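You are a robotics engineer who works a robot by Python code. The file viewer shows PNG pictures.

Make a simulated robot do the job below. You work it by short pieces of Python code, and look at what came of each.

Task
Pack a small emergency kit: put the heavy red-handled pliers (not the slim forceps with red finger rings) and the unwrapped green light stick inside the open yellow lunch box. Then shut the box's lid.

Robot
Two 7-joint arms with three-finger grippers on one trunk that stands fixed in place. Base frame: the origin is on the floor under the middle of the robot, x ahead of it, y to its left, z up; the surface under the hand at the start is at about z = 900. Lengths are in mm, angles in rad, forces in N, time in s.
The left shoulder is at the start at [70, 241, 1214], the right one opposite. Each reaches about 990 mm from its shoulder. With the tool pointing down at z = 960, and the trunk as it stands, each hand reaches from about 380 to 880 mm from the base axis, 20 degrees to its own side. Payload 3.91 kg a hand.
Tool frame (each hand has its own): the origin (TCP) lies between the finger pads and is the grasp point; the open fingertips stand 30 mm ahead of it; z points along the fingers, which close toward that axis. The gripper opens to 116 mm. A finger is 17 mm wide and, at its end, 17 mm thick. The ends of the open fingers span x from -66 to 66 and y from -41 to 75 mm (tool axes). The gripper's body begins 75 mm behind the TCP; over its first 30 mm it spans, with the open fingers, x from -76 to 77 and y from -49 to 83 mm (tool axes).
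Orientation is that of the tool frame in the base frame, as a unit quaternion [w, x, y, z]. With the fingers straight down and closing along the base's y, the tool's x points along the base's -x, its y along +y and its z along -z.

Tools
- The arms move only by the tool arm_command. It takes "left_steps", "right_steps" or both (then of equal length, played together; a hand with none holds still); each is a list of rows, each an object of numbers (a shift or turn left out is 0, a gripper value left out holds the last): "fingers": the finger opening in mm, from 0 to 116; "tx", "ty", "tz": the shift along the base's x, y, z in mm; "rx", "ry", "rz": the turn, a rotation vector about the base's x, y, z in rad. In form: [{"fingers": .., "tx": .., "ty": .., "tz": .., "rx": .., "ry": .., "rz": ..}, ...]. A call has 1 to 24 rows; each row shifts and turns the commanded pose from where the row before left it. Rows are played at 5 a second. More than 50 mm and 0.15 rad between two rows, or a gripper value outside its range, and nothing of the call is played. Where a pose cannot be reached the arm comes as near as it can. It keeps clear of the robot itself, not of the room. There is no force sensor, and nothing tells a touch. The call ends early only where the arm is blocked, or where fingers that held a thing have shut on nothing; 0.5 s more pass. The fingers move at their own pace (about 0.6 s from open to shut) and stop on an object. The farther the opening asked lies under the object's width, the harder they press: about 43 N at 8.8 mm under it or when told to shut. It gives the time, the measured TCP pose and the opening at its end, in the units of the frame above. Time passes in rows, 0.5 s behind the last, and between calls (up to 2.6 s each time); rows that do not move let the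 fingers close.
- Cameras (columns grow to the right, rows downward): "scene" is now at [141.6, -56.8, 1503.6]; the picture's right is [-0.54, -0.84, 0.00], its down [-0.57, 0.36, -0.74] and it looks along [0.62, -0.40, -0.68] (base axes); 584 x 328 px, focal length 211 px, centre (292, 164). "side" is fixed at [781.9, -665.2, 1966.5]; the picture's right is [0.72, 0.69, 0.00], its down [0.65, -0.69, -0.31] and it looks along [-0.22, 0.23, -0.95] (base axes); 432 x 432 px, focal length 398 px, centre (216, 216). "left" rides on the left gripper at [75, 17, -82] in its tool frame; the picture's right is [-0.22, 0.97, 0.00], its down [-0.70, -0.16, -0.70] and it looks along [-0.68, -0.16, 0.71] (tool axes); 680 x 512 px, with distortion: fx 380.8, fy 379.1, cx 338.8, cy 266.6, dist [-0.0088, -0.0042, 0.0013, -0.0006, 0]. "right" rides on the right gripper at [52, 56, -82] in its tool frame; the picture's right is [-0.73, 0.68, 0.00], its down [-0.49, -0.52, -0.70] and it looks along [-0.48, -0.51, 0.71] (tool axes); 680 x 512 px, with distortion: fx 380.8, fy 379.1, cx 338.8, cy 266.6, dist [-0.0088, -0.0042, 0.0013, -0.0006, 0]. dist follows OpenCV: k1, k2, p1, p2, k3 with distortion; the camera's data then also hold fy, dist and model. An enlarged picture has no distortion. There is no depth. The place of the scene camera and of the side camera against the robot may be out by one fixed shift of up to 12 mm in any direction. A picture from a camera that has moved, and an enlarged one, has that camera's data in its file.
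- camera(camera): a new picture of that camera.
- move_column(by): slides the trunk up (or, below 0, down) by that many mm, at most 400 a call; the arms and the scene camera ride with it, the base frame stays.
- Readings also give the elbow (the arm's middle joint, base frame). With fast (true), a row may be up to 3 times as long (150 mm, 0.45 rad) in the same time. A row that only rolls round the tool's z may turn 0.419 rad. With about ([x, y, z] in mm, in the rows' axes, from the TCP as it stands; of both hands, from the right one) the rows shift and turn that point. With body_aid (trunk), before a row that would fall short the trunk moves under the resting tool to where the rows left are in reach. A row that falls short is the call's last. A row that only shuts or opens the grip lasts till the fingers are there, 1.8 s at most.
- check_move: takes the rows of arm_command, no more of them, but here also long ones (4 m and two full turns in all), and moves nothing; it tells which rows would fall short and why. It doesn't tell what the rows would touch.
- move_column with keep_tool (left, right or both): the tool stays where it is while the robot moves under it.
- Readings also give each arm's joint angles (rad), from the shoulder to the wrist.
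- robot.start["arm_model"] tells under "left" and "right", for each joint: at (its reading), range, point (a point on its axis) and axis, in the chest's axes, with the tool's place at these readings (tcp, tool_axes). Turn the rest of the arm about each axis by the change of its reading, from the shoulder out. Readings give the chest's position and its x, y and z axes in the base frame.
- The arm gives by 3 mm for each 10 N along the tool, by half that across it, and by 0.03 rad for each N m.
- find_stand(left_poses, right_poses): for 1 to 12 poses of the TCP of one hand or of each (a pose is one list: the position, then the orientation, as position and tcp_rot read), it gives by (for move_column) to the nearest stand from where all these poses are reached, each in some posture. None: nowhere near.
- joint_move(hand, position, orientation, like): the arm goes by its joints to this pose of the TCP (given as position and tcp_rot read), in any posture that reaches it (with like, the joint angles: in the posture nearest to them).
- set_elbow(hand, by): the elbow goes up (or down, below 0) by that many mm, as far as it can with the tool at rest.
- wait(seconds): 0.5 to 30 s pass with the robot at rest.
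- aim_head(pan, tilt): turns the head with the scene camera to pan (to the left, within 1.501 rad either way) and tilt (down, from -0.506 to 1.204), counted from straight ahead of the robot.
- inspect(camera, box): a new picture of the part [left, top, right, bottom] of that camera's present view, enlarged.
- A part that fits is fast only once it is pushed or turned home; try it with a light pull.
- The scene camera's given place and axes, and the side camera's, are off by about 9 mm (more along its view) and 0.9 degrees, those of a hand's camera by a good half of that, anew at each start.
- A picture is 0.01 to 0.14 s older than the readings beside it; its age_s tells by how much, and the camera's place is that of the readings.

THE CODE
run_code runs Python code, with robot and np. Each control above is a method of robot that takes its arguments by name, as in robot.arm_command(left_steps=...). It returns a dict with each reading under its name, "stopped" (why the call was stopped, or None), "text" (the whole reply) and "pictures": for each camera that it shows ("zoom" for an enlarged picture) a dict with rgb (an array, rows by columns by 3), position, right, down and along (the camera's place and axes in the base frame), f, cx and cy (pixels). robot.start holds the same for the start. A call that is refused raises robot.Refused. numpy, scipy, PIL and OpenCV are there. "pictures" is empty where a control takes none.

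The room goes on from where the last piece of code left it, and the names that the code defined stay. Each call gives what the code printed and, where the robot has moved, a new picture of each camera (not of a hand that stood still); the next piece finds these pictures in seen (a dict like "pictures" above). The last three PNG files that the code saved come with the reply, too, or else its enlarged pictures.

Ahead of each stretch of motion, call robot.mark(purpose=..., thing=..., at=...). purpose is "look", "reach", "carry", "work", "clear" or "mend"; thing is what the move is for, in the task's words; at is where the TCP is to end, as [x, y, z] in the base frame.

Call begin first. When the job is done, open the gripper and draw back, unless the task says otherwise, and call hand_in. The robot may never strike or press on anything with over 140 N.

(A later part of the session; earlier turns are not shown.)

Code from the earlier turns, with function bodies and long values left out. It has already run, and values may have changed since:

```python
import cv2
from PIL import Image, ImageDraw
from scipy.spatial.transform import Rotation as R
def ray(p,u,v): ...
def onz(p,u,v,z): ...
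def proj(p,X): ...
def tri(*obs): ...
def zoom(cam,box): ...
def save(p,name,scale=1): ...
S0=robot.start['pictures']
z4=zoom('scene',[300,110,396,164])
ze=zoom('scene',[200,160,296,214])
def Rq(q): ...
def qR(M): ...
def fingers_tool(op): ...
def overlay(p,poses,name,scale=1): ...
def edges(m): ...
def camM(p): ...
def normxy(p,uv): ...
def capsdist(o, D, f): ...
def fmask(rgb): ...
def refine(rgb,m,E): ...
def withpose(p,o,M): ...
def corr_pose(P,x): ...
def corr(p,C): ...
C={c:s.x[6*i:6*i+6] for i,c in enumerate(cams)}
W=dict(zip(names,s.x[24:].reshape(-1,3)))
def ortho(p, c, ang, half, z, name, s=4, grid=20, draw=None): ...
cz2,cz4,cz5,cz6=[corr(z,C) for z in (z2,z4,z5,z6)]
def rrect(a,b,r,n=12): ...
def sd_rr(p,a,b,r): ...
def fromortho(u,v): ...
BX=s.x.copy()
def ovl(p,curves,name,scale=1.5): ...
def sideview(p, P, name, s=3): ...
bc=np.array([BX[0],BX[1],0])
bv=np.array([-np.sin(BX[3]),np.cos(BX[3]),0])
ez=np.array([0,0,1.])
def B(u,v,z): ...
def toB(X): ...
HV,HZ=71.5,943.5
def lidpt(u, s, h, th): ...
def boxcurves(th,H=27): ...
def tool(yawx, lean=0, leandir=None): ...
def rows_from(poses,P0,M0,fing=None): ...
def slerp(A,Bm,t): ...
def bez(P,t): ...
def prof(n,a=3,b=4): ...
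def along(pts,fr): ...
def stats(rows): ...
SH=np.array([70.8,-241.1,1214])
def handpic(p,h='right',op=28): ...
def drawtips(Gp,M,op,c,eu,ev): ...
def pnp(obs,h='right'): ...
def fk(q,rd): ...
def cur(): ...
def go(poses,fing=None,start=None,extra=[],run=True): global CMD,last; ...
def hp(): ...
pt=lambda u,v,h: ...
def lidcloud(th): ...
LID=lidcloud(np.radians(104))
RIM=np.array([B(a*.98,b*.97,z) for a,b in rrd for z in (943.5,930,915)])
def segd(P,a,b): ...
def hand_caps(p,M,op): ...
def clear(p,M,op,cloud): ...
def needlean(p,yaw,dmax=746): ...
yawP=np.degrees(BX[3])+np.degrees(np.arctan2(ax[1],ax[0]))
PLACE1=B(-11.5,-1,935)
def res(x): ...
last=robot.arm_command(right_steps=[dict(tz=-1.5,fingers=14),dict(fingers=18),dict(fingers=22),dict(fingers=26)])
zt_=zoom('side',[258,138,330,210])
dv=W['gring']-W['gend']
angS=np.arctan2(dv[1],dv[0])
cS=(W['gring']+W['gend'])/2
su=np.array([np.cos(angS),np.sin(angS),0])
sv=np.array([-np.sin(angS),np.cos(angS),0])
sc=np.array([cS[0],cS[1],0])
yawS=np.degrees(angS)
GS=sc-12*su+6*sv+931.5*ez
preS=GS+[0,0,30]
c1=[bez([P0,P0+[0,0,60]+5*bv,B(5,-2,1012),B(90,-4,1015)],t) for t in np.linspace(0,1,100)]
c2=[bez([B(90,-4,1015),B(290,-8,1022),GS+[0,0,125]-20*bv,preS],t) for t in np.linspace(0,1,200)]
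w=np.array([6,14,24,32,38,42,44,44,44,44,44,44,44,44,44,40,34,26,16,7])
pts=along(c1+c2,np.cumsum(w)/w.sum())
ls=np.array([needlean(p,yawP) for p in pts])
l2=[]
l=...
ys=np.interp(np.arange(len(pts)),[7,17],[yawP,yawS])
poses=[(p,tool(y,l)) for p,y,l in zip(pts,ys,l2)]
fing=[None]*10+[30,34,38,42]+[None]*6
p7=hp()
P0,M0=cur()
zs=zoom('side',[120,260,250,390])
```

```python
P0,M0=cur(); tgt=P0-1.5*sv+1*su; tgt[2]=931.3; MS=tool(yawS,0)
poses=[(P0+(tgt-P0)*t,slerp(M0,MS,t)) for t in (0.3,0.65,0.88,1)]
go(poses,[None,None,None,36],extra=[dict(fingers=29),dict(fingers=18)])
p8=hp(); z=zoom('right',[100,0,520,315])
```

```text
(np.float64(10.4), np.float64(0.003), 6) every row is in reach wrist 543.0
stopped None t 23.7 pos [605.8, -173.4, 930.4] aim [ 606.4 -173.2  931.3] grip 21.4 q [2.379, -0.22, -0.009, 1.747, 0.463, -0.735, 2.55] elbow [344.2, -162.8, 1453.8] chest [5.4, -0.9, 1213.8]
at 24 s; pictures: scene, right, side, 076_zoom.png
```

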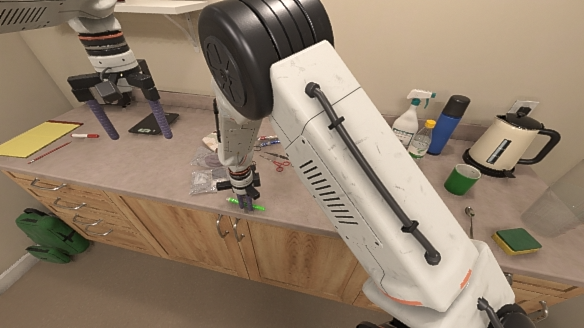

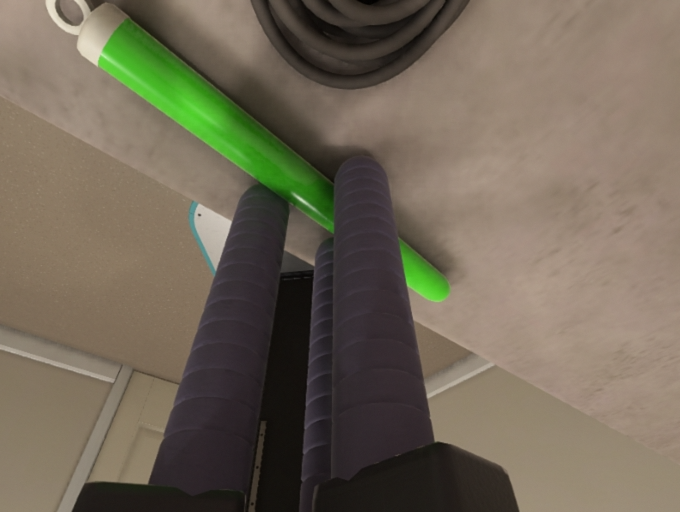

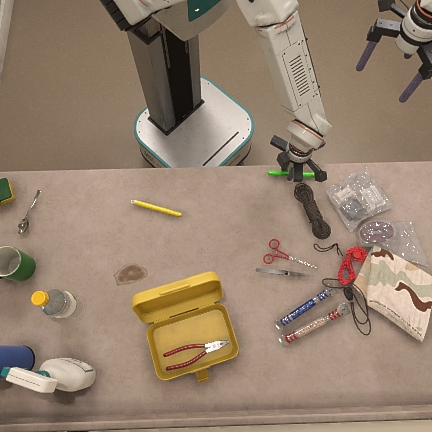

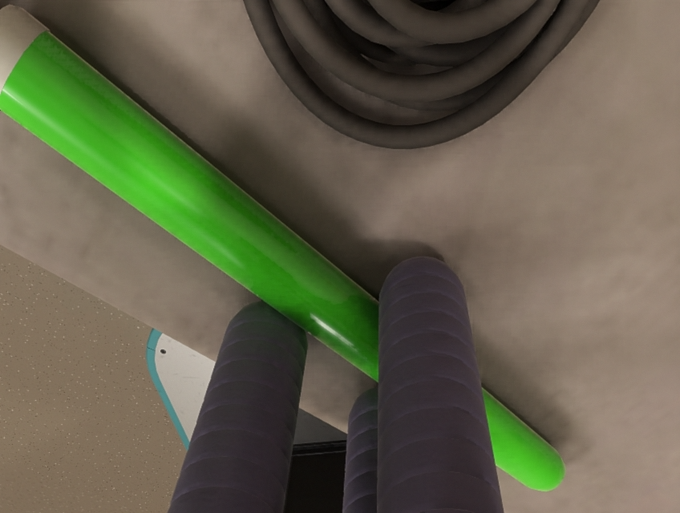

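```python
P0,M0=cur(); yawB=np.degrees(BX[3])
STK=np.array([[x,5,30] for x in (-64,0,88)])
PLACE2=B(-6,30,935); pre2=B(-6,22,985)
c1=[bez([P0,P0+[0,0,110],B(350,150,1022),B(285,12,1020),B(100,14,1012)],t) for t in np.linspace(0,1,200)]
c2=[bez([B(100,14,1012),B(30,15,1009),B(-4,18,1005),pre2],t) for t in np.linspace(0,1,100)]
w=np.array([6,14,24,34,42,44,44,44,44,44,44,44,44,44,40,34,26,16,7]); pts=along(c1+c2,np.cumsum(w)/w.sum())
ls=np.array([needlean(p,yawB) for p in pts]); print(ls)
idx=np.arange(len(pts))
l2=np.maximum(np.interp(idx,[5,13,15,18],[0,11.5,11.3,10]),ls); ys=np.interp(idx,[2,12],[yawS,yawB])
poses=[(p,tool(y,l)) for p,y,l in zip(pts,ys,l2)]
cl=[min(clear(p,M,22,LID).values()) for p,M in poses]
for (p,M),c in zip(poses,cl): print(toB(p).round(0),c,toB(p+STK@M.T)[0].round(0))
M2=tool(yawB,9); print(needlean(PLACE2,yawB),clear(PLACE2,M2,30,LID),clear(PLACE2,M2,30,RIM),toB(PLACE2+STK@M2.T))
robot.mark(purpose='carry',thing='unwrapped green light stick',at=[float(x) for x in PLACE2])
go(poses,run=min(cl)>=15)
```

```text
[ 0.    0.    0.    0.    0.    0.    0.    0.    0.    0.    4.25  8.
 10.25 10.5  10.25 10.25 10.25 10.    9.75]
[403. 365. 937.] 310 [341. 383. 907.]
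[402. 362. 951.] 307 [341. 380. 921.]
[399. 350. 972.] 298 [337. 368. 942.]
[391. 323. 992.] 281 [329. 338. 962.]
[ 379.  283. 1006.] 251 [316. 297. 976.]
[ 364.  241. 1014.] 219 [301. 252. 984.]
[ 347.  199. 1018.] 189 [283. 207. 989.]
[ 326.  159. 1020.] 163 [262. 164. 991.]
[ 302.  120. 1020.] 138 [238. 122. 991.]
[ 274.   85. 1020.] 110 [209.  84. 990.]
[ 240.   55. 1018.] 74 [175.  51. 989.]
[ 200.   32. 1016.] 41 [136.  25. 987.]
[ 157.   19. 1014.] 26 [ 93.   9. 986.]
[ 112.   14. 1012.] 26 [ 48.   3. 984.]
[  70.   15. 1010.] 25 [  6.   4. 982.]
[  35.   16. 1007.] 23 [-29.   5. 979.]
[   9.   18. 1001.] 20 [-55.   8. 973.]
[ -4.  21. 992.] 17 [-68.  10. 963.]
[ -6.  22. 985.] 17 [-70.  12. 956.]
8.25 {'finger': 19, 'block': 41, 'arm': 23, 'body': 15, 'cam': 97, 'aux': 67, 'fore': 27} {'finger': 14, 'block': 42, 'arm': 64, 'body': 56, 'cam': 77, 'aux': 70, 'fore': 161} [[-70.     20.369 906.152]
 [ -6.     20.369 906.152]
 [ 82.     20.369 906.152]]
(np.float64(45.5), np.float64(0.045), 19) every row is in reach wrist 745.0
stopped None t 28.1 pos [708.4, -699.1, 985.4] aim [ 707.  -698.1  985. ] grip 21.4 q [1.97, 0.606, -0.192, 0.644, 0.332, -1.269, 1.805] elbow [360.1, -458.8, 1304.0] chest [5.7, -2.6, 1213.6]
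at 28 s; pictures: scene, right, side
```

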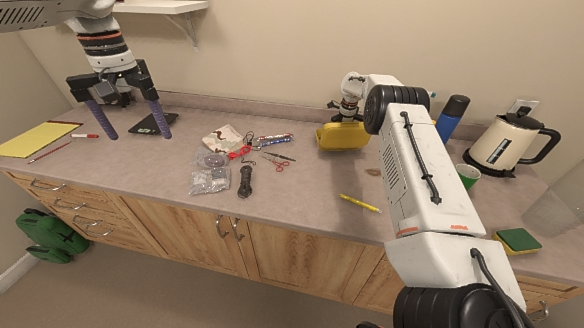

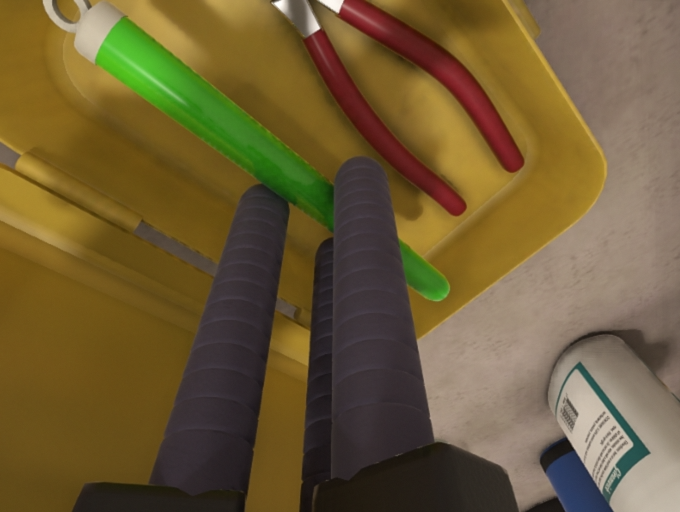

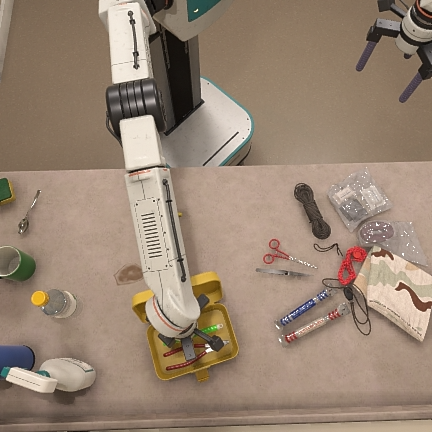

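```python
p9=hp(); czs=corr(zs,C)
ho=lambda a,b: tuple(proj(czs,B(a,b,910))[0])
P0,M0=cur(); dz=P0[2]-p9['pose'][0][2]
hs=[tri((p9,454,203),(czs,*ho(-76.5,-11.5))),tri((p9,511,159),(czs,*ho(-78.5,-44.5)))]; print(hs,dz)
floor=float(np.clip(np.mean([h[0][2] for h in hs])+dz-6.5,902.5,905.5)); print(floor)
tgt=B(-6,30,floor+31.8)
poses=[(P0+(tgt-P0)*t,slerp(M0,M2,t)) for t in prof(6,1,3)]
go(poses)
print(toB(last['right_position']))
z=zoom('side',[120,260,250,390]); z=zoom('scene',[290,65,450,155])
```

```text
[(array([ 702.951, -776.206,  912.911]), [0.9, 0.9]), (array([ 730.619, -793.412,  914.844]), [0.5, 0.5])] 0.2265530167653651
905.5
(np.float64(11.2), np.float64(0.003), 6) every row is in reach wrist 746.0
stopped None t 29.7 pos [699.4, -695.3, 936.1] aim [ 700.  -694.2  937.3] grip 21.4 q [1.929, 0.611, -0.188, 0.705, 0.321, -1.162, 1.756] elbow [361.7, -459.8, 1289.6] chest [5.3, -2.4, 1213.6]
[ -7.271  30.034 936.1  ]
at 30 s; pictures: scene, right, side, 084_zoom.png, 085_zoom.png
```

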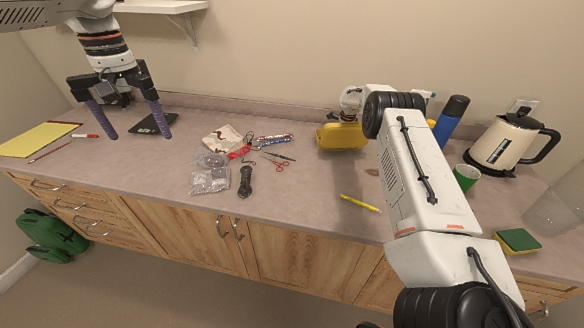

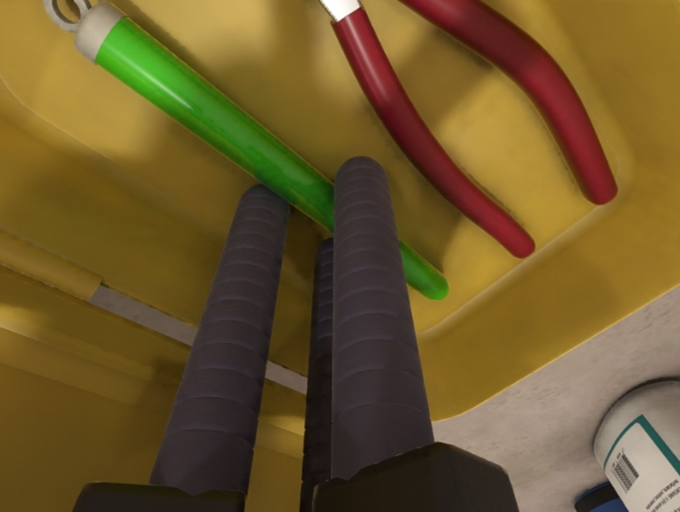

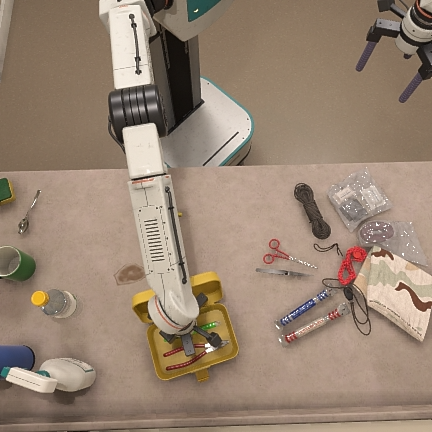

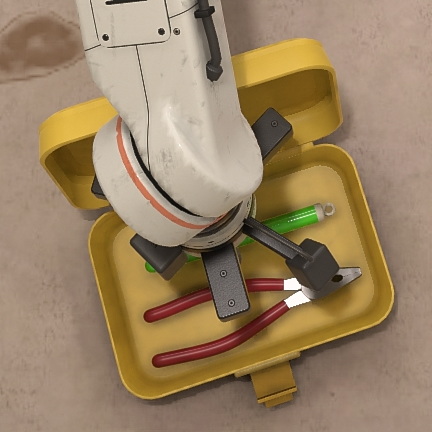

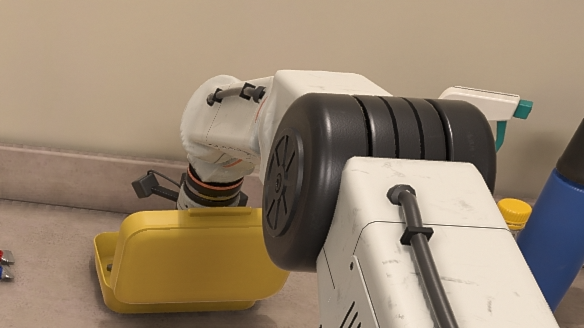

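```python
robot.mark(purpose='clear',thing='unwrapped green light stick',at=[float(x) for x in last['right_position']])
last=robot.arm_command(right_steps=[dict(fingers=24),dict(fingers=30)]); print(last['right_position'],last['right_grip_width'],last['stopped'],last['t'])
def vzline(p,u,v):
    o,d=ray(p,u,v); return toB(o)[1:],np.array([d@bv,d[2]])
def sh(vz,th=np.radians(104)):
    a=vz-[HV,HZ]; return np.array([-a[0]*np.cos(th)+a[1]*np.sin(th),a[0]*np.sin(th)+a[1]*np.cos(th)])
def isect(a,b):
    t=np.linalg.solve(np.stack([a[1],-b[1]],1),b[0]-a[0]); return sh(a[0]+t[0]*a[1])
print('wall top',isect(vzline(cz5,340,285),vzline(cz2,180,72)),isect(vzline(cz4,300,102),vzline(cz2,180,72)),isect(vzline(cz4,300,102),vzline(cz5,340,285)))
print('lower silhouette',isect(vzline(cz5,290,159),vzline(cz4,260,230)))
l=vzline(cz5,290,159); print([sh(l[0]+l[1]*(z-l[0][1])/l[1][1]).round(1) for z in (940,945,950,955)])
```

```text
[698.0, -694.7, 935.9] 29.9 None 30.5
wall top [140.997  25.554] [140.481  25.785] [139.291  24.627]
lower silhouette [12.084 28.099]
[array([ 2.4, 24.3]), array([ 8.2, 26.5]), array([13.9, 28.8]), array([19.6, 31.1])]
at 31 s; pictures: scene, right, side
```

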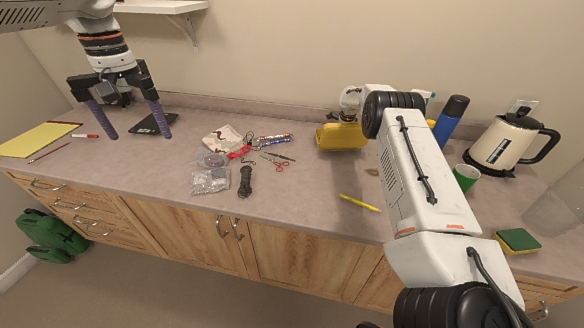

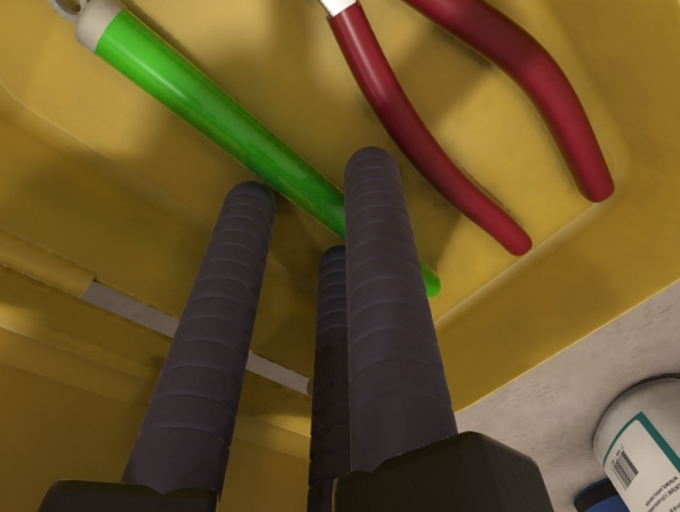

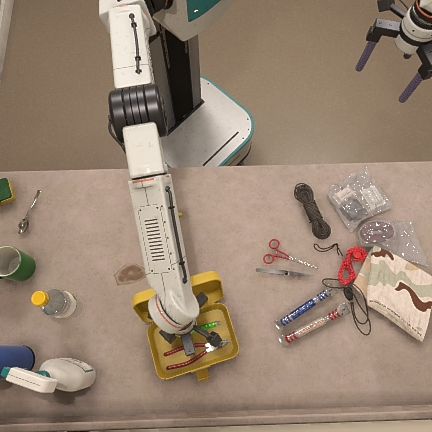

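```python
P0,M0=cur(); LH=29; OP=30
ML=tool(yawB,25)
def pushpose(th,s,gap=0,M=ML):
    # fingertips' middle at s along the lid, nearest tip gap mm off the outer face
    th=np.radians(th); n=bv*np.sin(th)+ez*np.cos(th)
    F=np.array([M@f for f in fingers_tool(OP)]); c=F.mean(0)
    return lidpt(0,s,LH+8.5+gap-((F-c)@n).min(),th)-c
preL=pushpose(104,100,12); print(toB(preL))
c1=[bez([P0,P0+[0,0,30],B(-6,8,990),B(-4,20,1060),B(-3,50,1110)],t) for t in np.linspace(0,1,100)]
c2=[bez([B(-3,50,1110),B(-2,75,1152),B(0,150,1160),B(0,196,1130),preL],t) for t in np.linspace(0,1,100)]
w=np.array([6,14,22,28,30,30,30,30,30,30,30,30,28,22,14,7]); pts=along(c1+c2,np.cumsum(w)/w.sum()); idx=np.arange(len(pts))
ls=np.array([needlean(p,yawB) for p in pts]); l2=np.maximum(np.interp(idx,[0,3,6,13],[9,11,12,25]),ls); print(ls)
poses=[(p,tool(yawB,l)) for p,l in zip(pts,l2)]
cl=[min(clear(p,M,OP,LID).values()) for p,M in poses]
for (p,M),c in zip(poses,cl): print(toB(p).round(0),c)
robot.mark(purpose='reach',thing="the lunch box's lid",at=[float(x) for x in preL])
go(poses,run=min(cl[:-2])>=13)
z=zoom('side',[120,260,250,390])
```

```text
[  -0.     175.191 1042.459]
[ 7.75  8.25  9.5  10.    9.75  8.25  6.25  2.75  0.    0.    0.    0.
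  0.    0.    0.    0.  ]
[ -7.  31. 942.] 15
[ -7.  29. 956.] 19
[ -7.  24. 979.] 17
[  -6.   21. 1008.] 19
[  -5.   24. 1039.] 37
[  -4.   31. 1069.] 50
[  -3.   43. 1098.] 44
[  -3.   61. 1123.] 34
[  -2.   88. 1139.] 27
[  -1.  119. 1143.] 28
[  -0.  149. 1136.] 31
[  -0.  171. 1115.] 23
[  -0.  179. 1087.] 11
[  -0.  179. 1064.] 11
[  -0.  177. 1050.] 13
[  -0.  175. 1042.] 13
(np.float64(31.2), np.float64(0.032), 16) every row is in reach wrist 742.0
at 31 s; pictures: scene, side, 090_zoom.png
```

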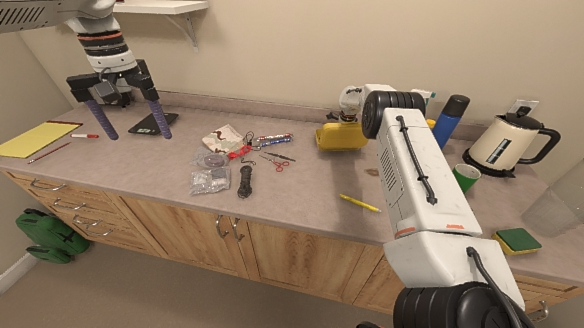

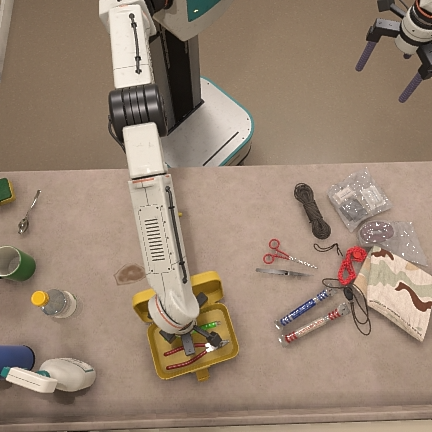

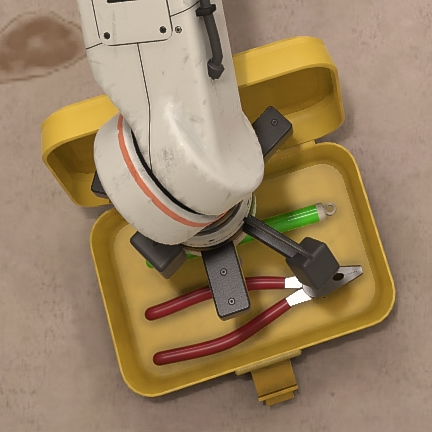

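```python
def boxshift(z,ref=zs,reg=(slice(335,412),slice(105,400))):
    a=np.asarray(ref['rgb']).astype(np.float32)[...,2]; b=np.asarray(z['rgb']).astype(np.float32)[...,2]
    up=lambda x:cv2.resize(x,None,fx=4,fy=4,interpolation=cv2.INTER_CUBIC)
    m=cv2.matchTemplate(up(b),up(a[reg]),cv2.TM_CCOEFF_NORMED); _,mx,_,loc=cv2.minMaxLoc(m)
    du,dv=loc[0]/4-reg[1].start,loc[1]/4-reg[0].start
    return onz(czs,250+du,370+dv,940)-onz(czs,250,370,940),mx
dsh,mx=boxshift(z); print(dsh,mx); bc0=np.array([BX[0],BX[1],0]); bc=bc0+dsh*[1,1,0]; LID=lidcloud(np.radians(104))
preL=pushpose(104,100,13)
c1=[bez([P0,P0+[0,0,30],B(-8,8,990),B(-5,20,1060),B(-3,50,1110)],t) for t in np.linspace(0,1,100)]
c2=[bez([B(-3,50,1110),B(-2,75,1152),B(0,155,1160),B(0,212,1125),preL],t) for t in np.linspace(0,1,100)]
pts=along(c1+c2,np.cumsum(w)/w.sum())
ls=np.array([needlean(p,yawB) for p in pts]); l2=np.maximum(np.interp(idx,[0,3,6,13],[9,11,12,25]),ls)
poses=[(p,tool(yawB,l)) for p,l in zip(pts,l2)]
cl=[min(clear(p,M,OP,LID).values()) for p,M in poses]; print(cl)
robot.mark(purpose='reach',thing="the lunch box's lid",at=[float(x) for x in preL])
go(poses,run=min(cl)>=13 and np.linalg.norm(dsh)<5)
z=zoom('side',[120,260,250,390]); z=zoom('scene',[290,65,450,155])
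```

```text
[-0.424  1.476  0.   ] 0.9886816740036011
[16, 20, 17, 20, 39, 49, 43, 33, 25, 29, 32, 26, 17, 15, 15, 14]
(np.float64(31.7), np.float64(0.032), 16) every row is in reach wrist 742.0
stopped None t 34.8 pos [575.6, -613.4, 1042.8] aim [ 574.8 -616.4 1042.2] grip 29.9 q [2.714, 0.426, -0.522, 1.784, -0.033, -0.393, 1.613] elbow [234.3, -407.3, 1505.4] chest [4.6, -2.6, 1214.1]
at 35 s; pictures: scene, right, side, 094_zoom.png, 095_zoom.png
```

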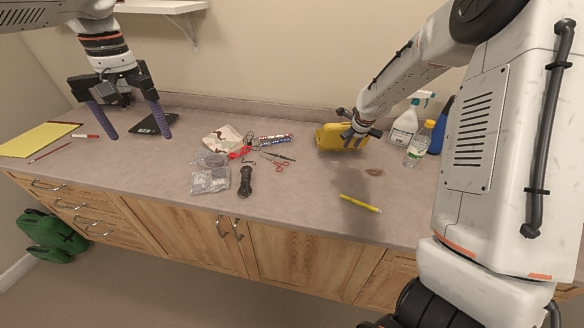

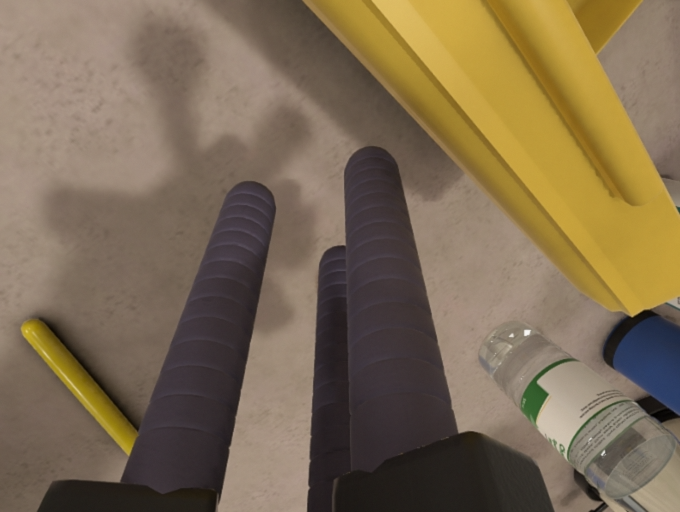

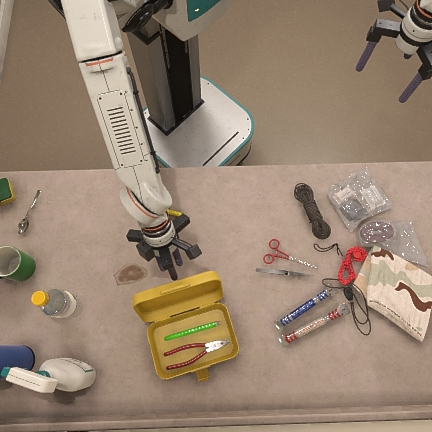

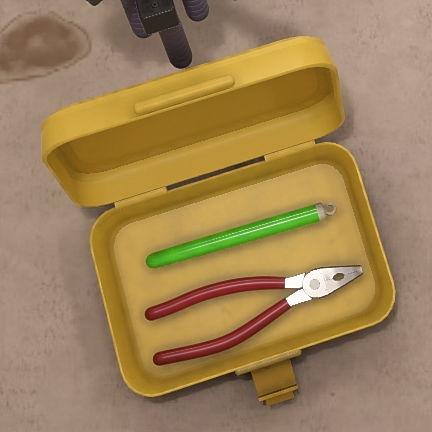

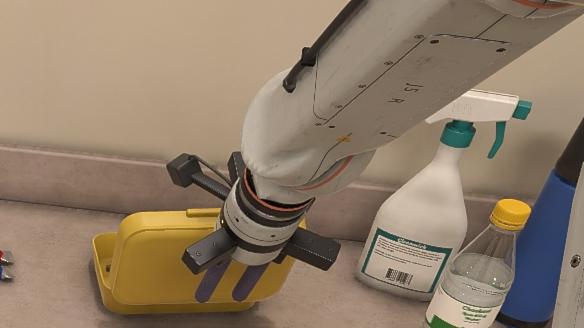

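```python
ths=[104,103,99,94,89,84,78,72,65,58,53,50]
poses=[(pushpose(t,100,7 if i==0 else 0),ML) for i,t in enumerate(ths)]
print([clear(p,M,OP,lidcloud(np.radians(t)))['cam'] for (p,M),t in zip(poses,ths)])
endL=pushpose(0,92); print(toB(endL),np.linalg.norm(endL-225*ML[:,2]-SH))
robot.mark(purpose='work',thing="the lunch box's lid",at=[float(x) for x in endL])
go(poses)
za_=zoom('side',[120,260,250,390]); za_['cam']='side'; ovl(corr(za_,C),boxcurves(np.radians(50),25),'a.png'); z=zoom('scene',[290,90,418,162])
```

```text
[54, 54, 58, 61, 65, 68, 72, 77, 81, 85, 88, 89]
[   0.     -11.414 1005.451] 720.2069252734559
(np.float64(15.8), np.float64(0.003), 12) every row is in reach wrist 659.0
stopped None t 37.7 pos [682.5, -677.9, 1068.5] aim [ 682.8 -676.5 1070.1] grip 29.9 q [2.457, 0.534, -0.367, 1.251, 0.056, -0.723, 1.698] elbow [292.1, -439.0, 1438.4] chest [5.0, -2.9, 1213.6]
at 38 s; pictures: scene, right, side, a.png
```

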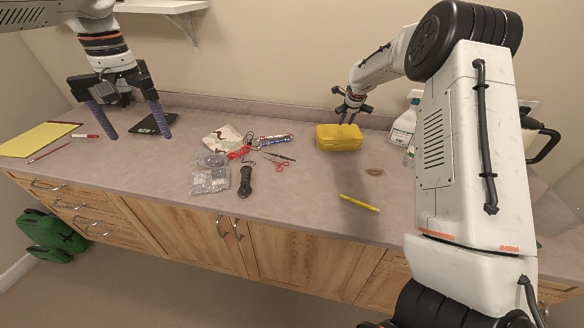

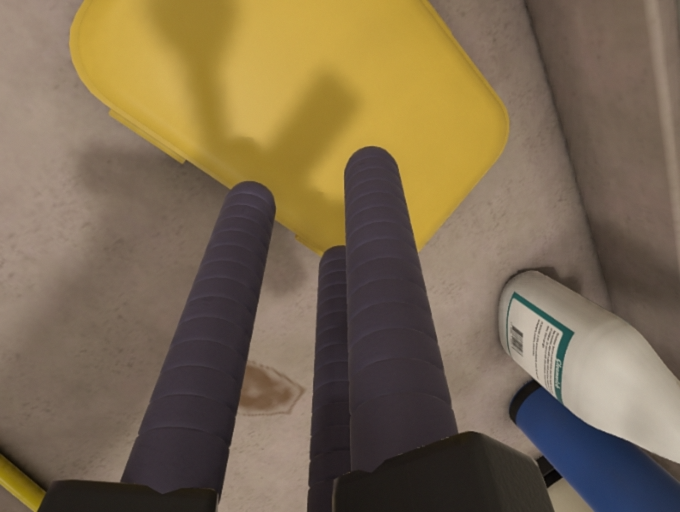

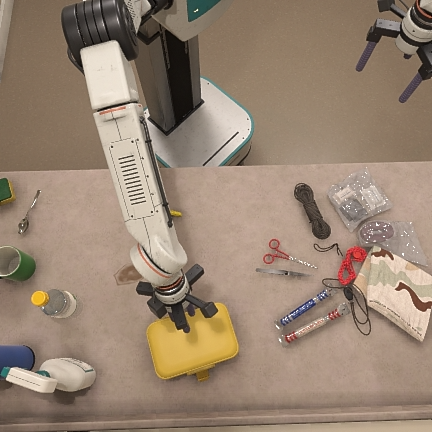

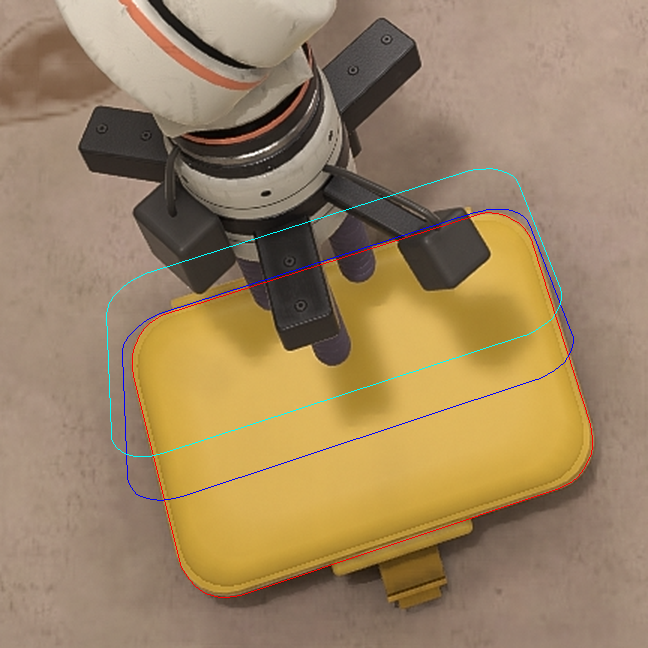

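```python
zz=zoom('scene',[300,114,380,159]); zz['cam']='scene'; czz=corr(zz,C); print(zz['position'],zz['along'],z4['position'],z4['along'])
save(zz,'a.png',2)
def topring(th): return np.array([lidpt(a,HV-b,25.5,np.radians(th)) for a,b in rrect(103,67.1,22)])
ovl(czz,boxcurves(0,25)[:1]+[(topring(0),'blue'),(topring(3),'lime')],'b.png',2)
zy=zoom('side',[170,340,240,410]); zy['cam']='side'; save(zy,'c.png',2)
```

```text
[ 142.5  -57.7 1503.8] [ 0.622 -0.395 -0.676] [ 141.6  -56.8 1503.6] [ 0.623 -0.395 -0.675]
at 38 s; pictures: a.png, b.png, c.png
```

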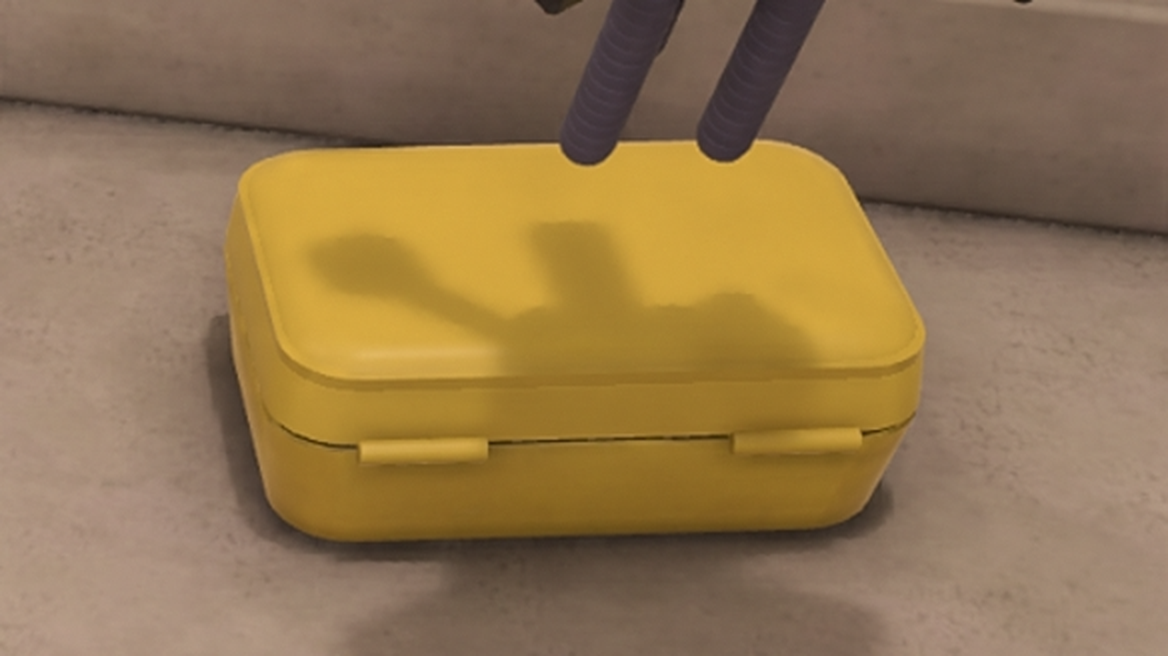

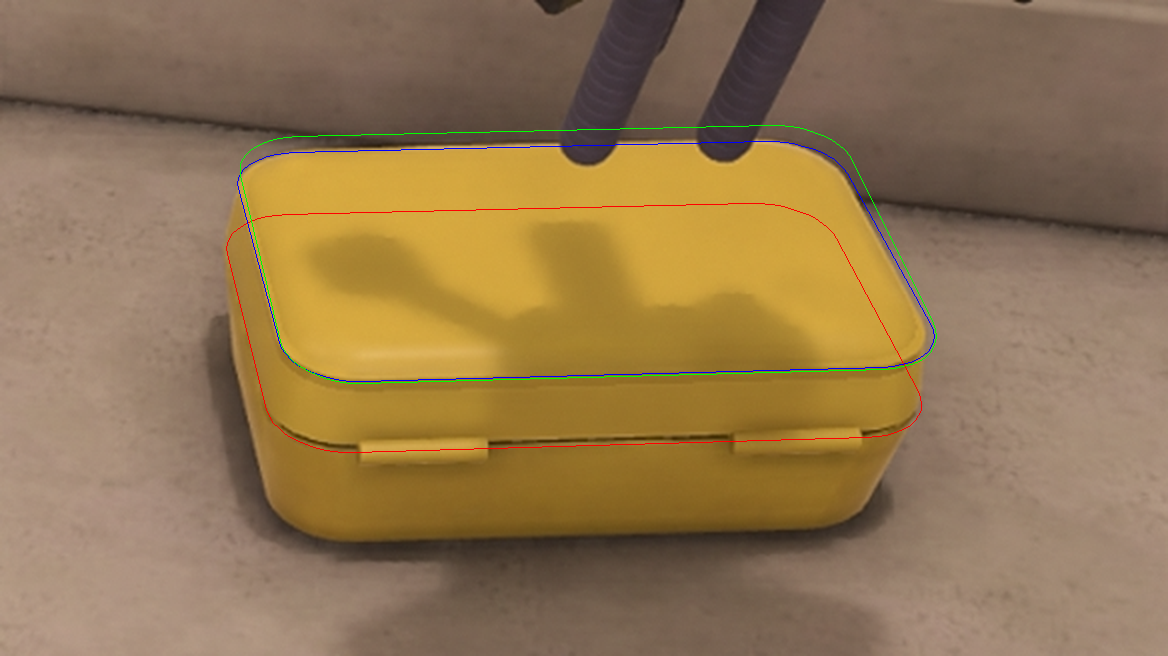

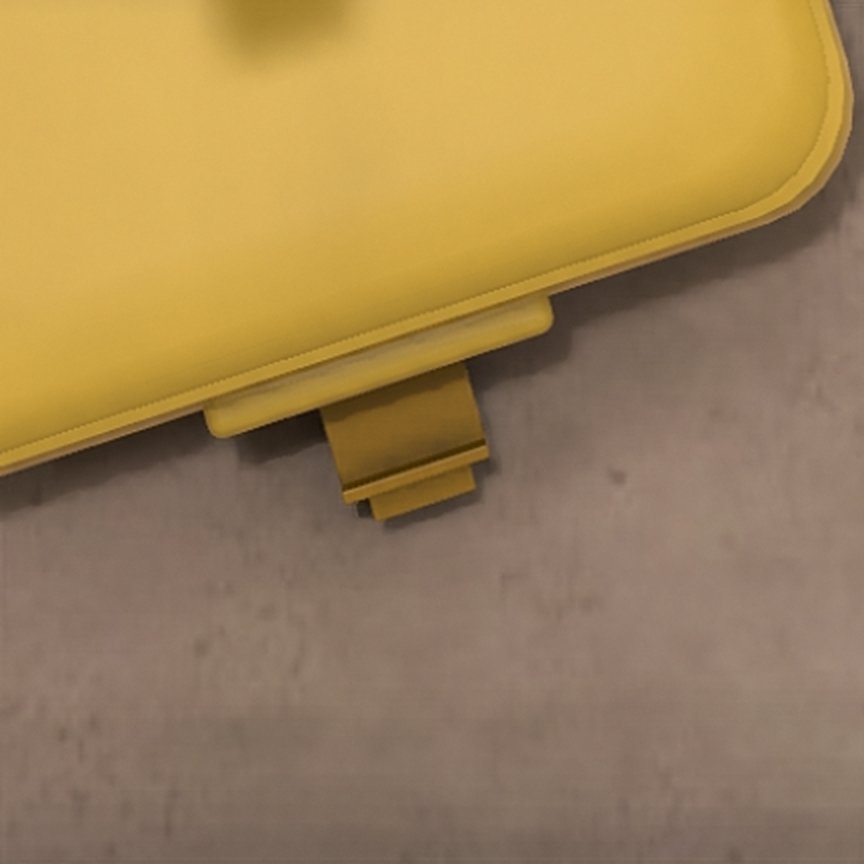

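```python
P0,M0=cur(); tgt=P0+110*bv+105*ez
fr=prof(6,1,2)
robot.mark(purpose='clear',thing="the lunch box's lid",at=[float(x) for x in tgt])
go([(P0+(tgt-P0)*t,M0) for t in fr],[30+86*min(1,t) for t in fr])
a=robot.camera(camera='side')['pictures']['side']['rgb']
Image.fromarray(np.hstack([S0['side']['rgb'],a]).astype(np.uint8)[150:]).resize((1728,564),Image.LANCZOS).save('a.png')
save(zoom('scene',[300,114,380,159]),'b.png',1.5)
```

```text
(np.float64(31.2), np.float64(0.0), 6) every row is in reach wrist 647.0
stopped None t 39.3 pos [586.1, -624.5, 1174.6] aim [ 586.4 -624.4 1173.5] grip 115.9 q [2.871, 0.368, -0.527, 1.637, 0.026, -0.747, 1.735] elbow [186.4, -387.0, 1529.6] chest [4.5, -2.7, 1213.3]
at 39 s; pictures: scene, right, side, a.png, b.png
```

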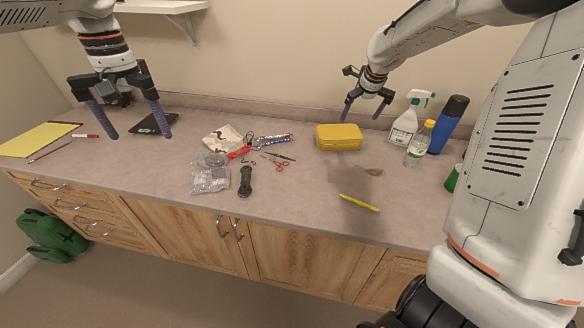

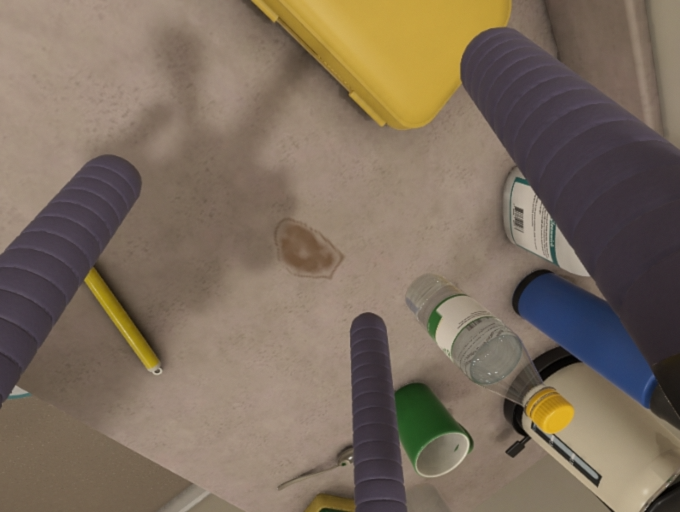

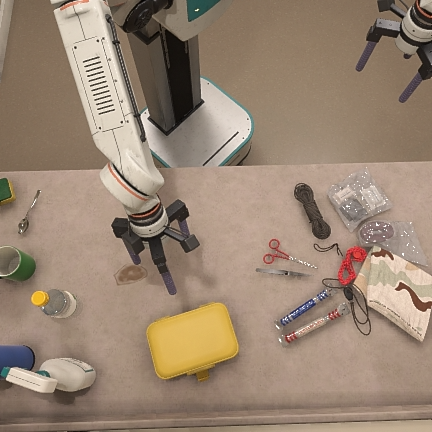

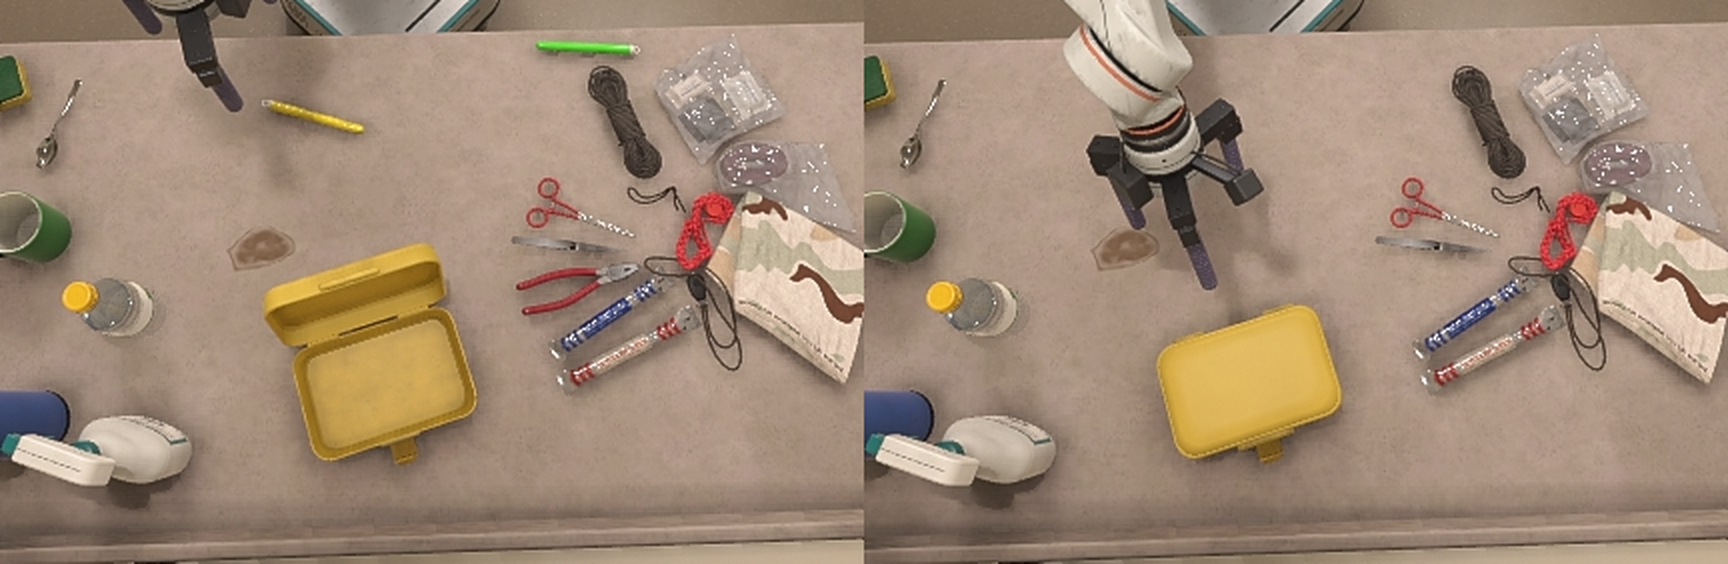

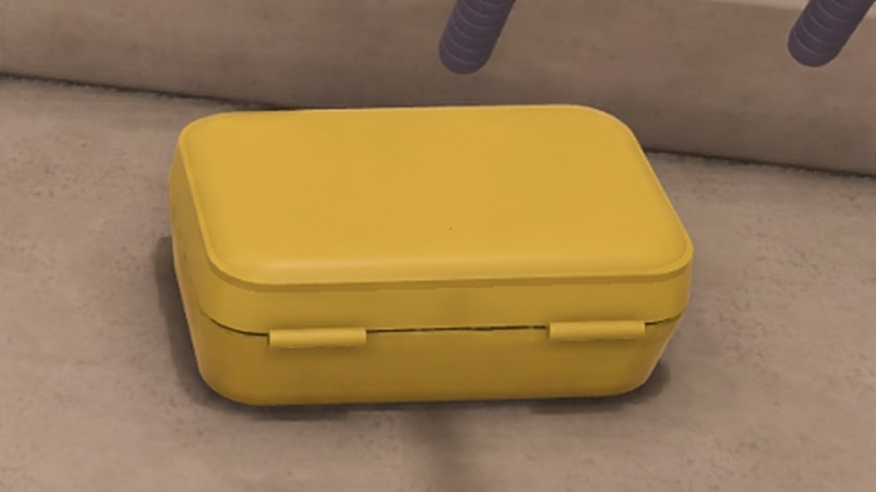

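Request:
hand_in()

```text
Handed in.
```

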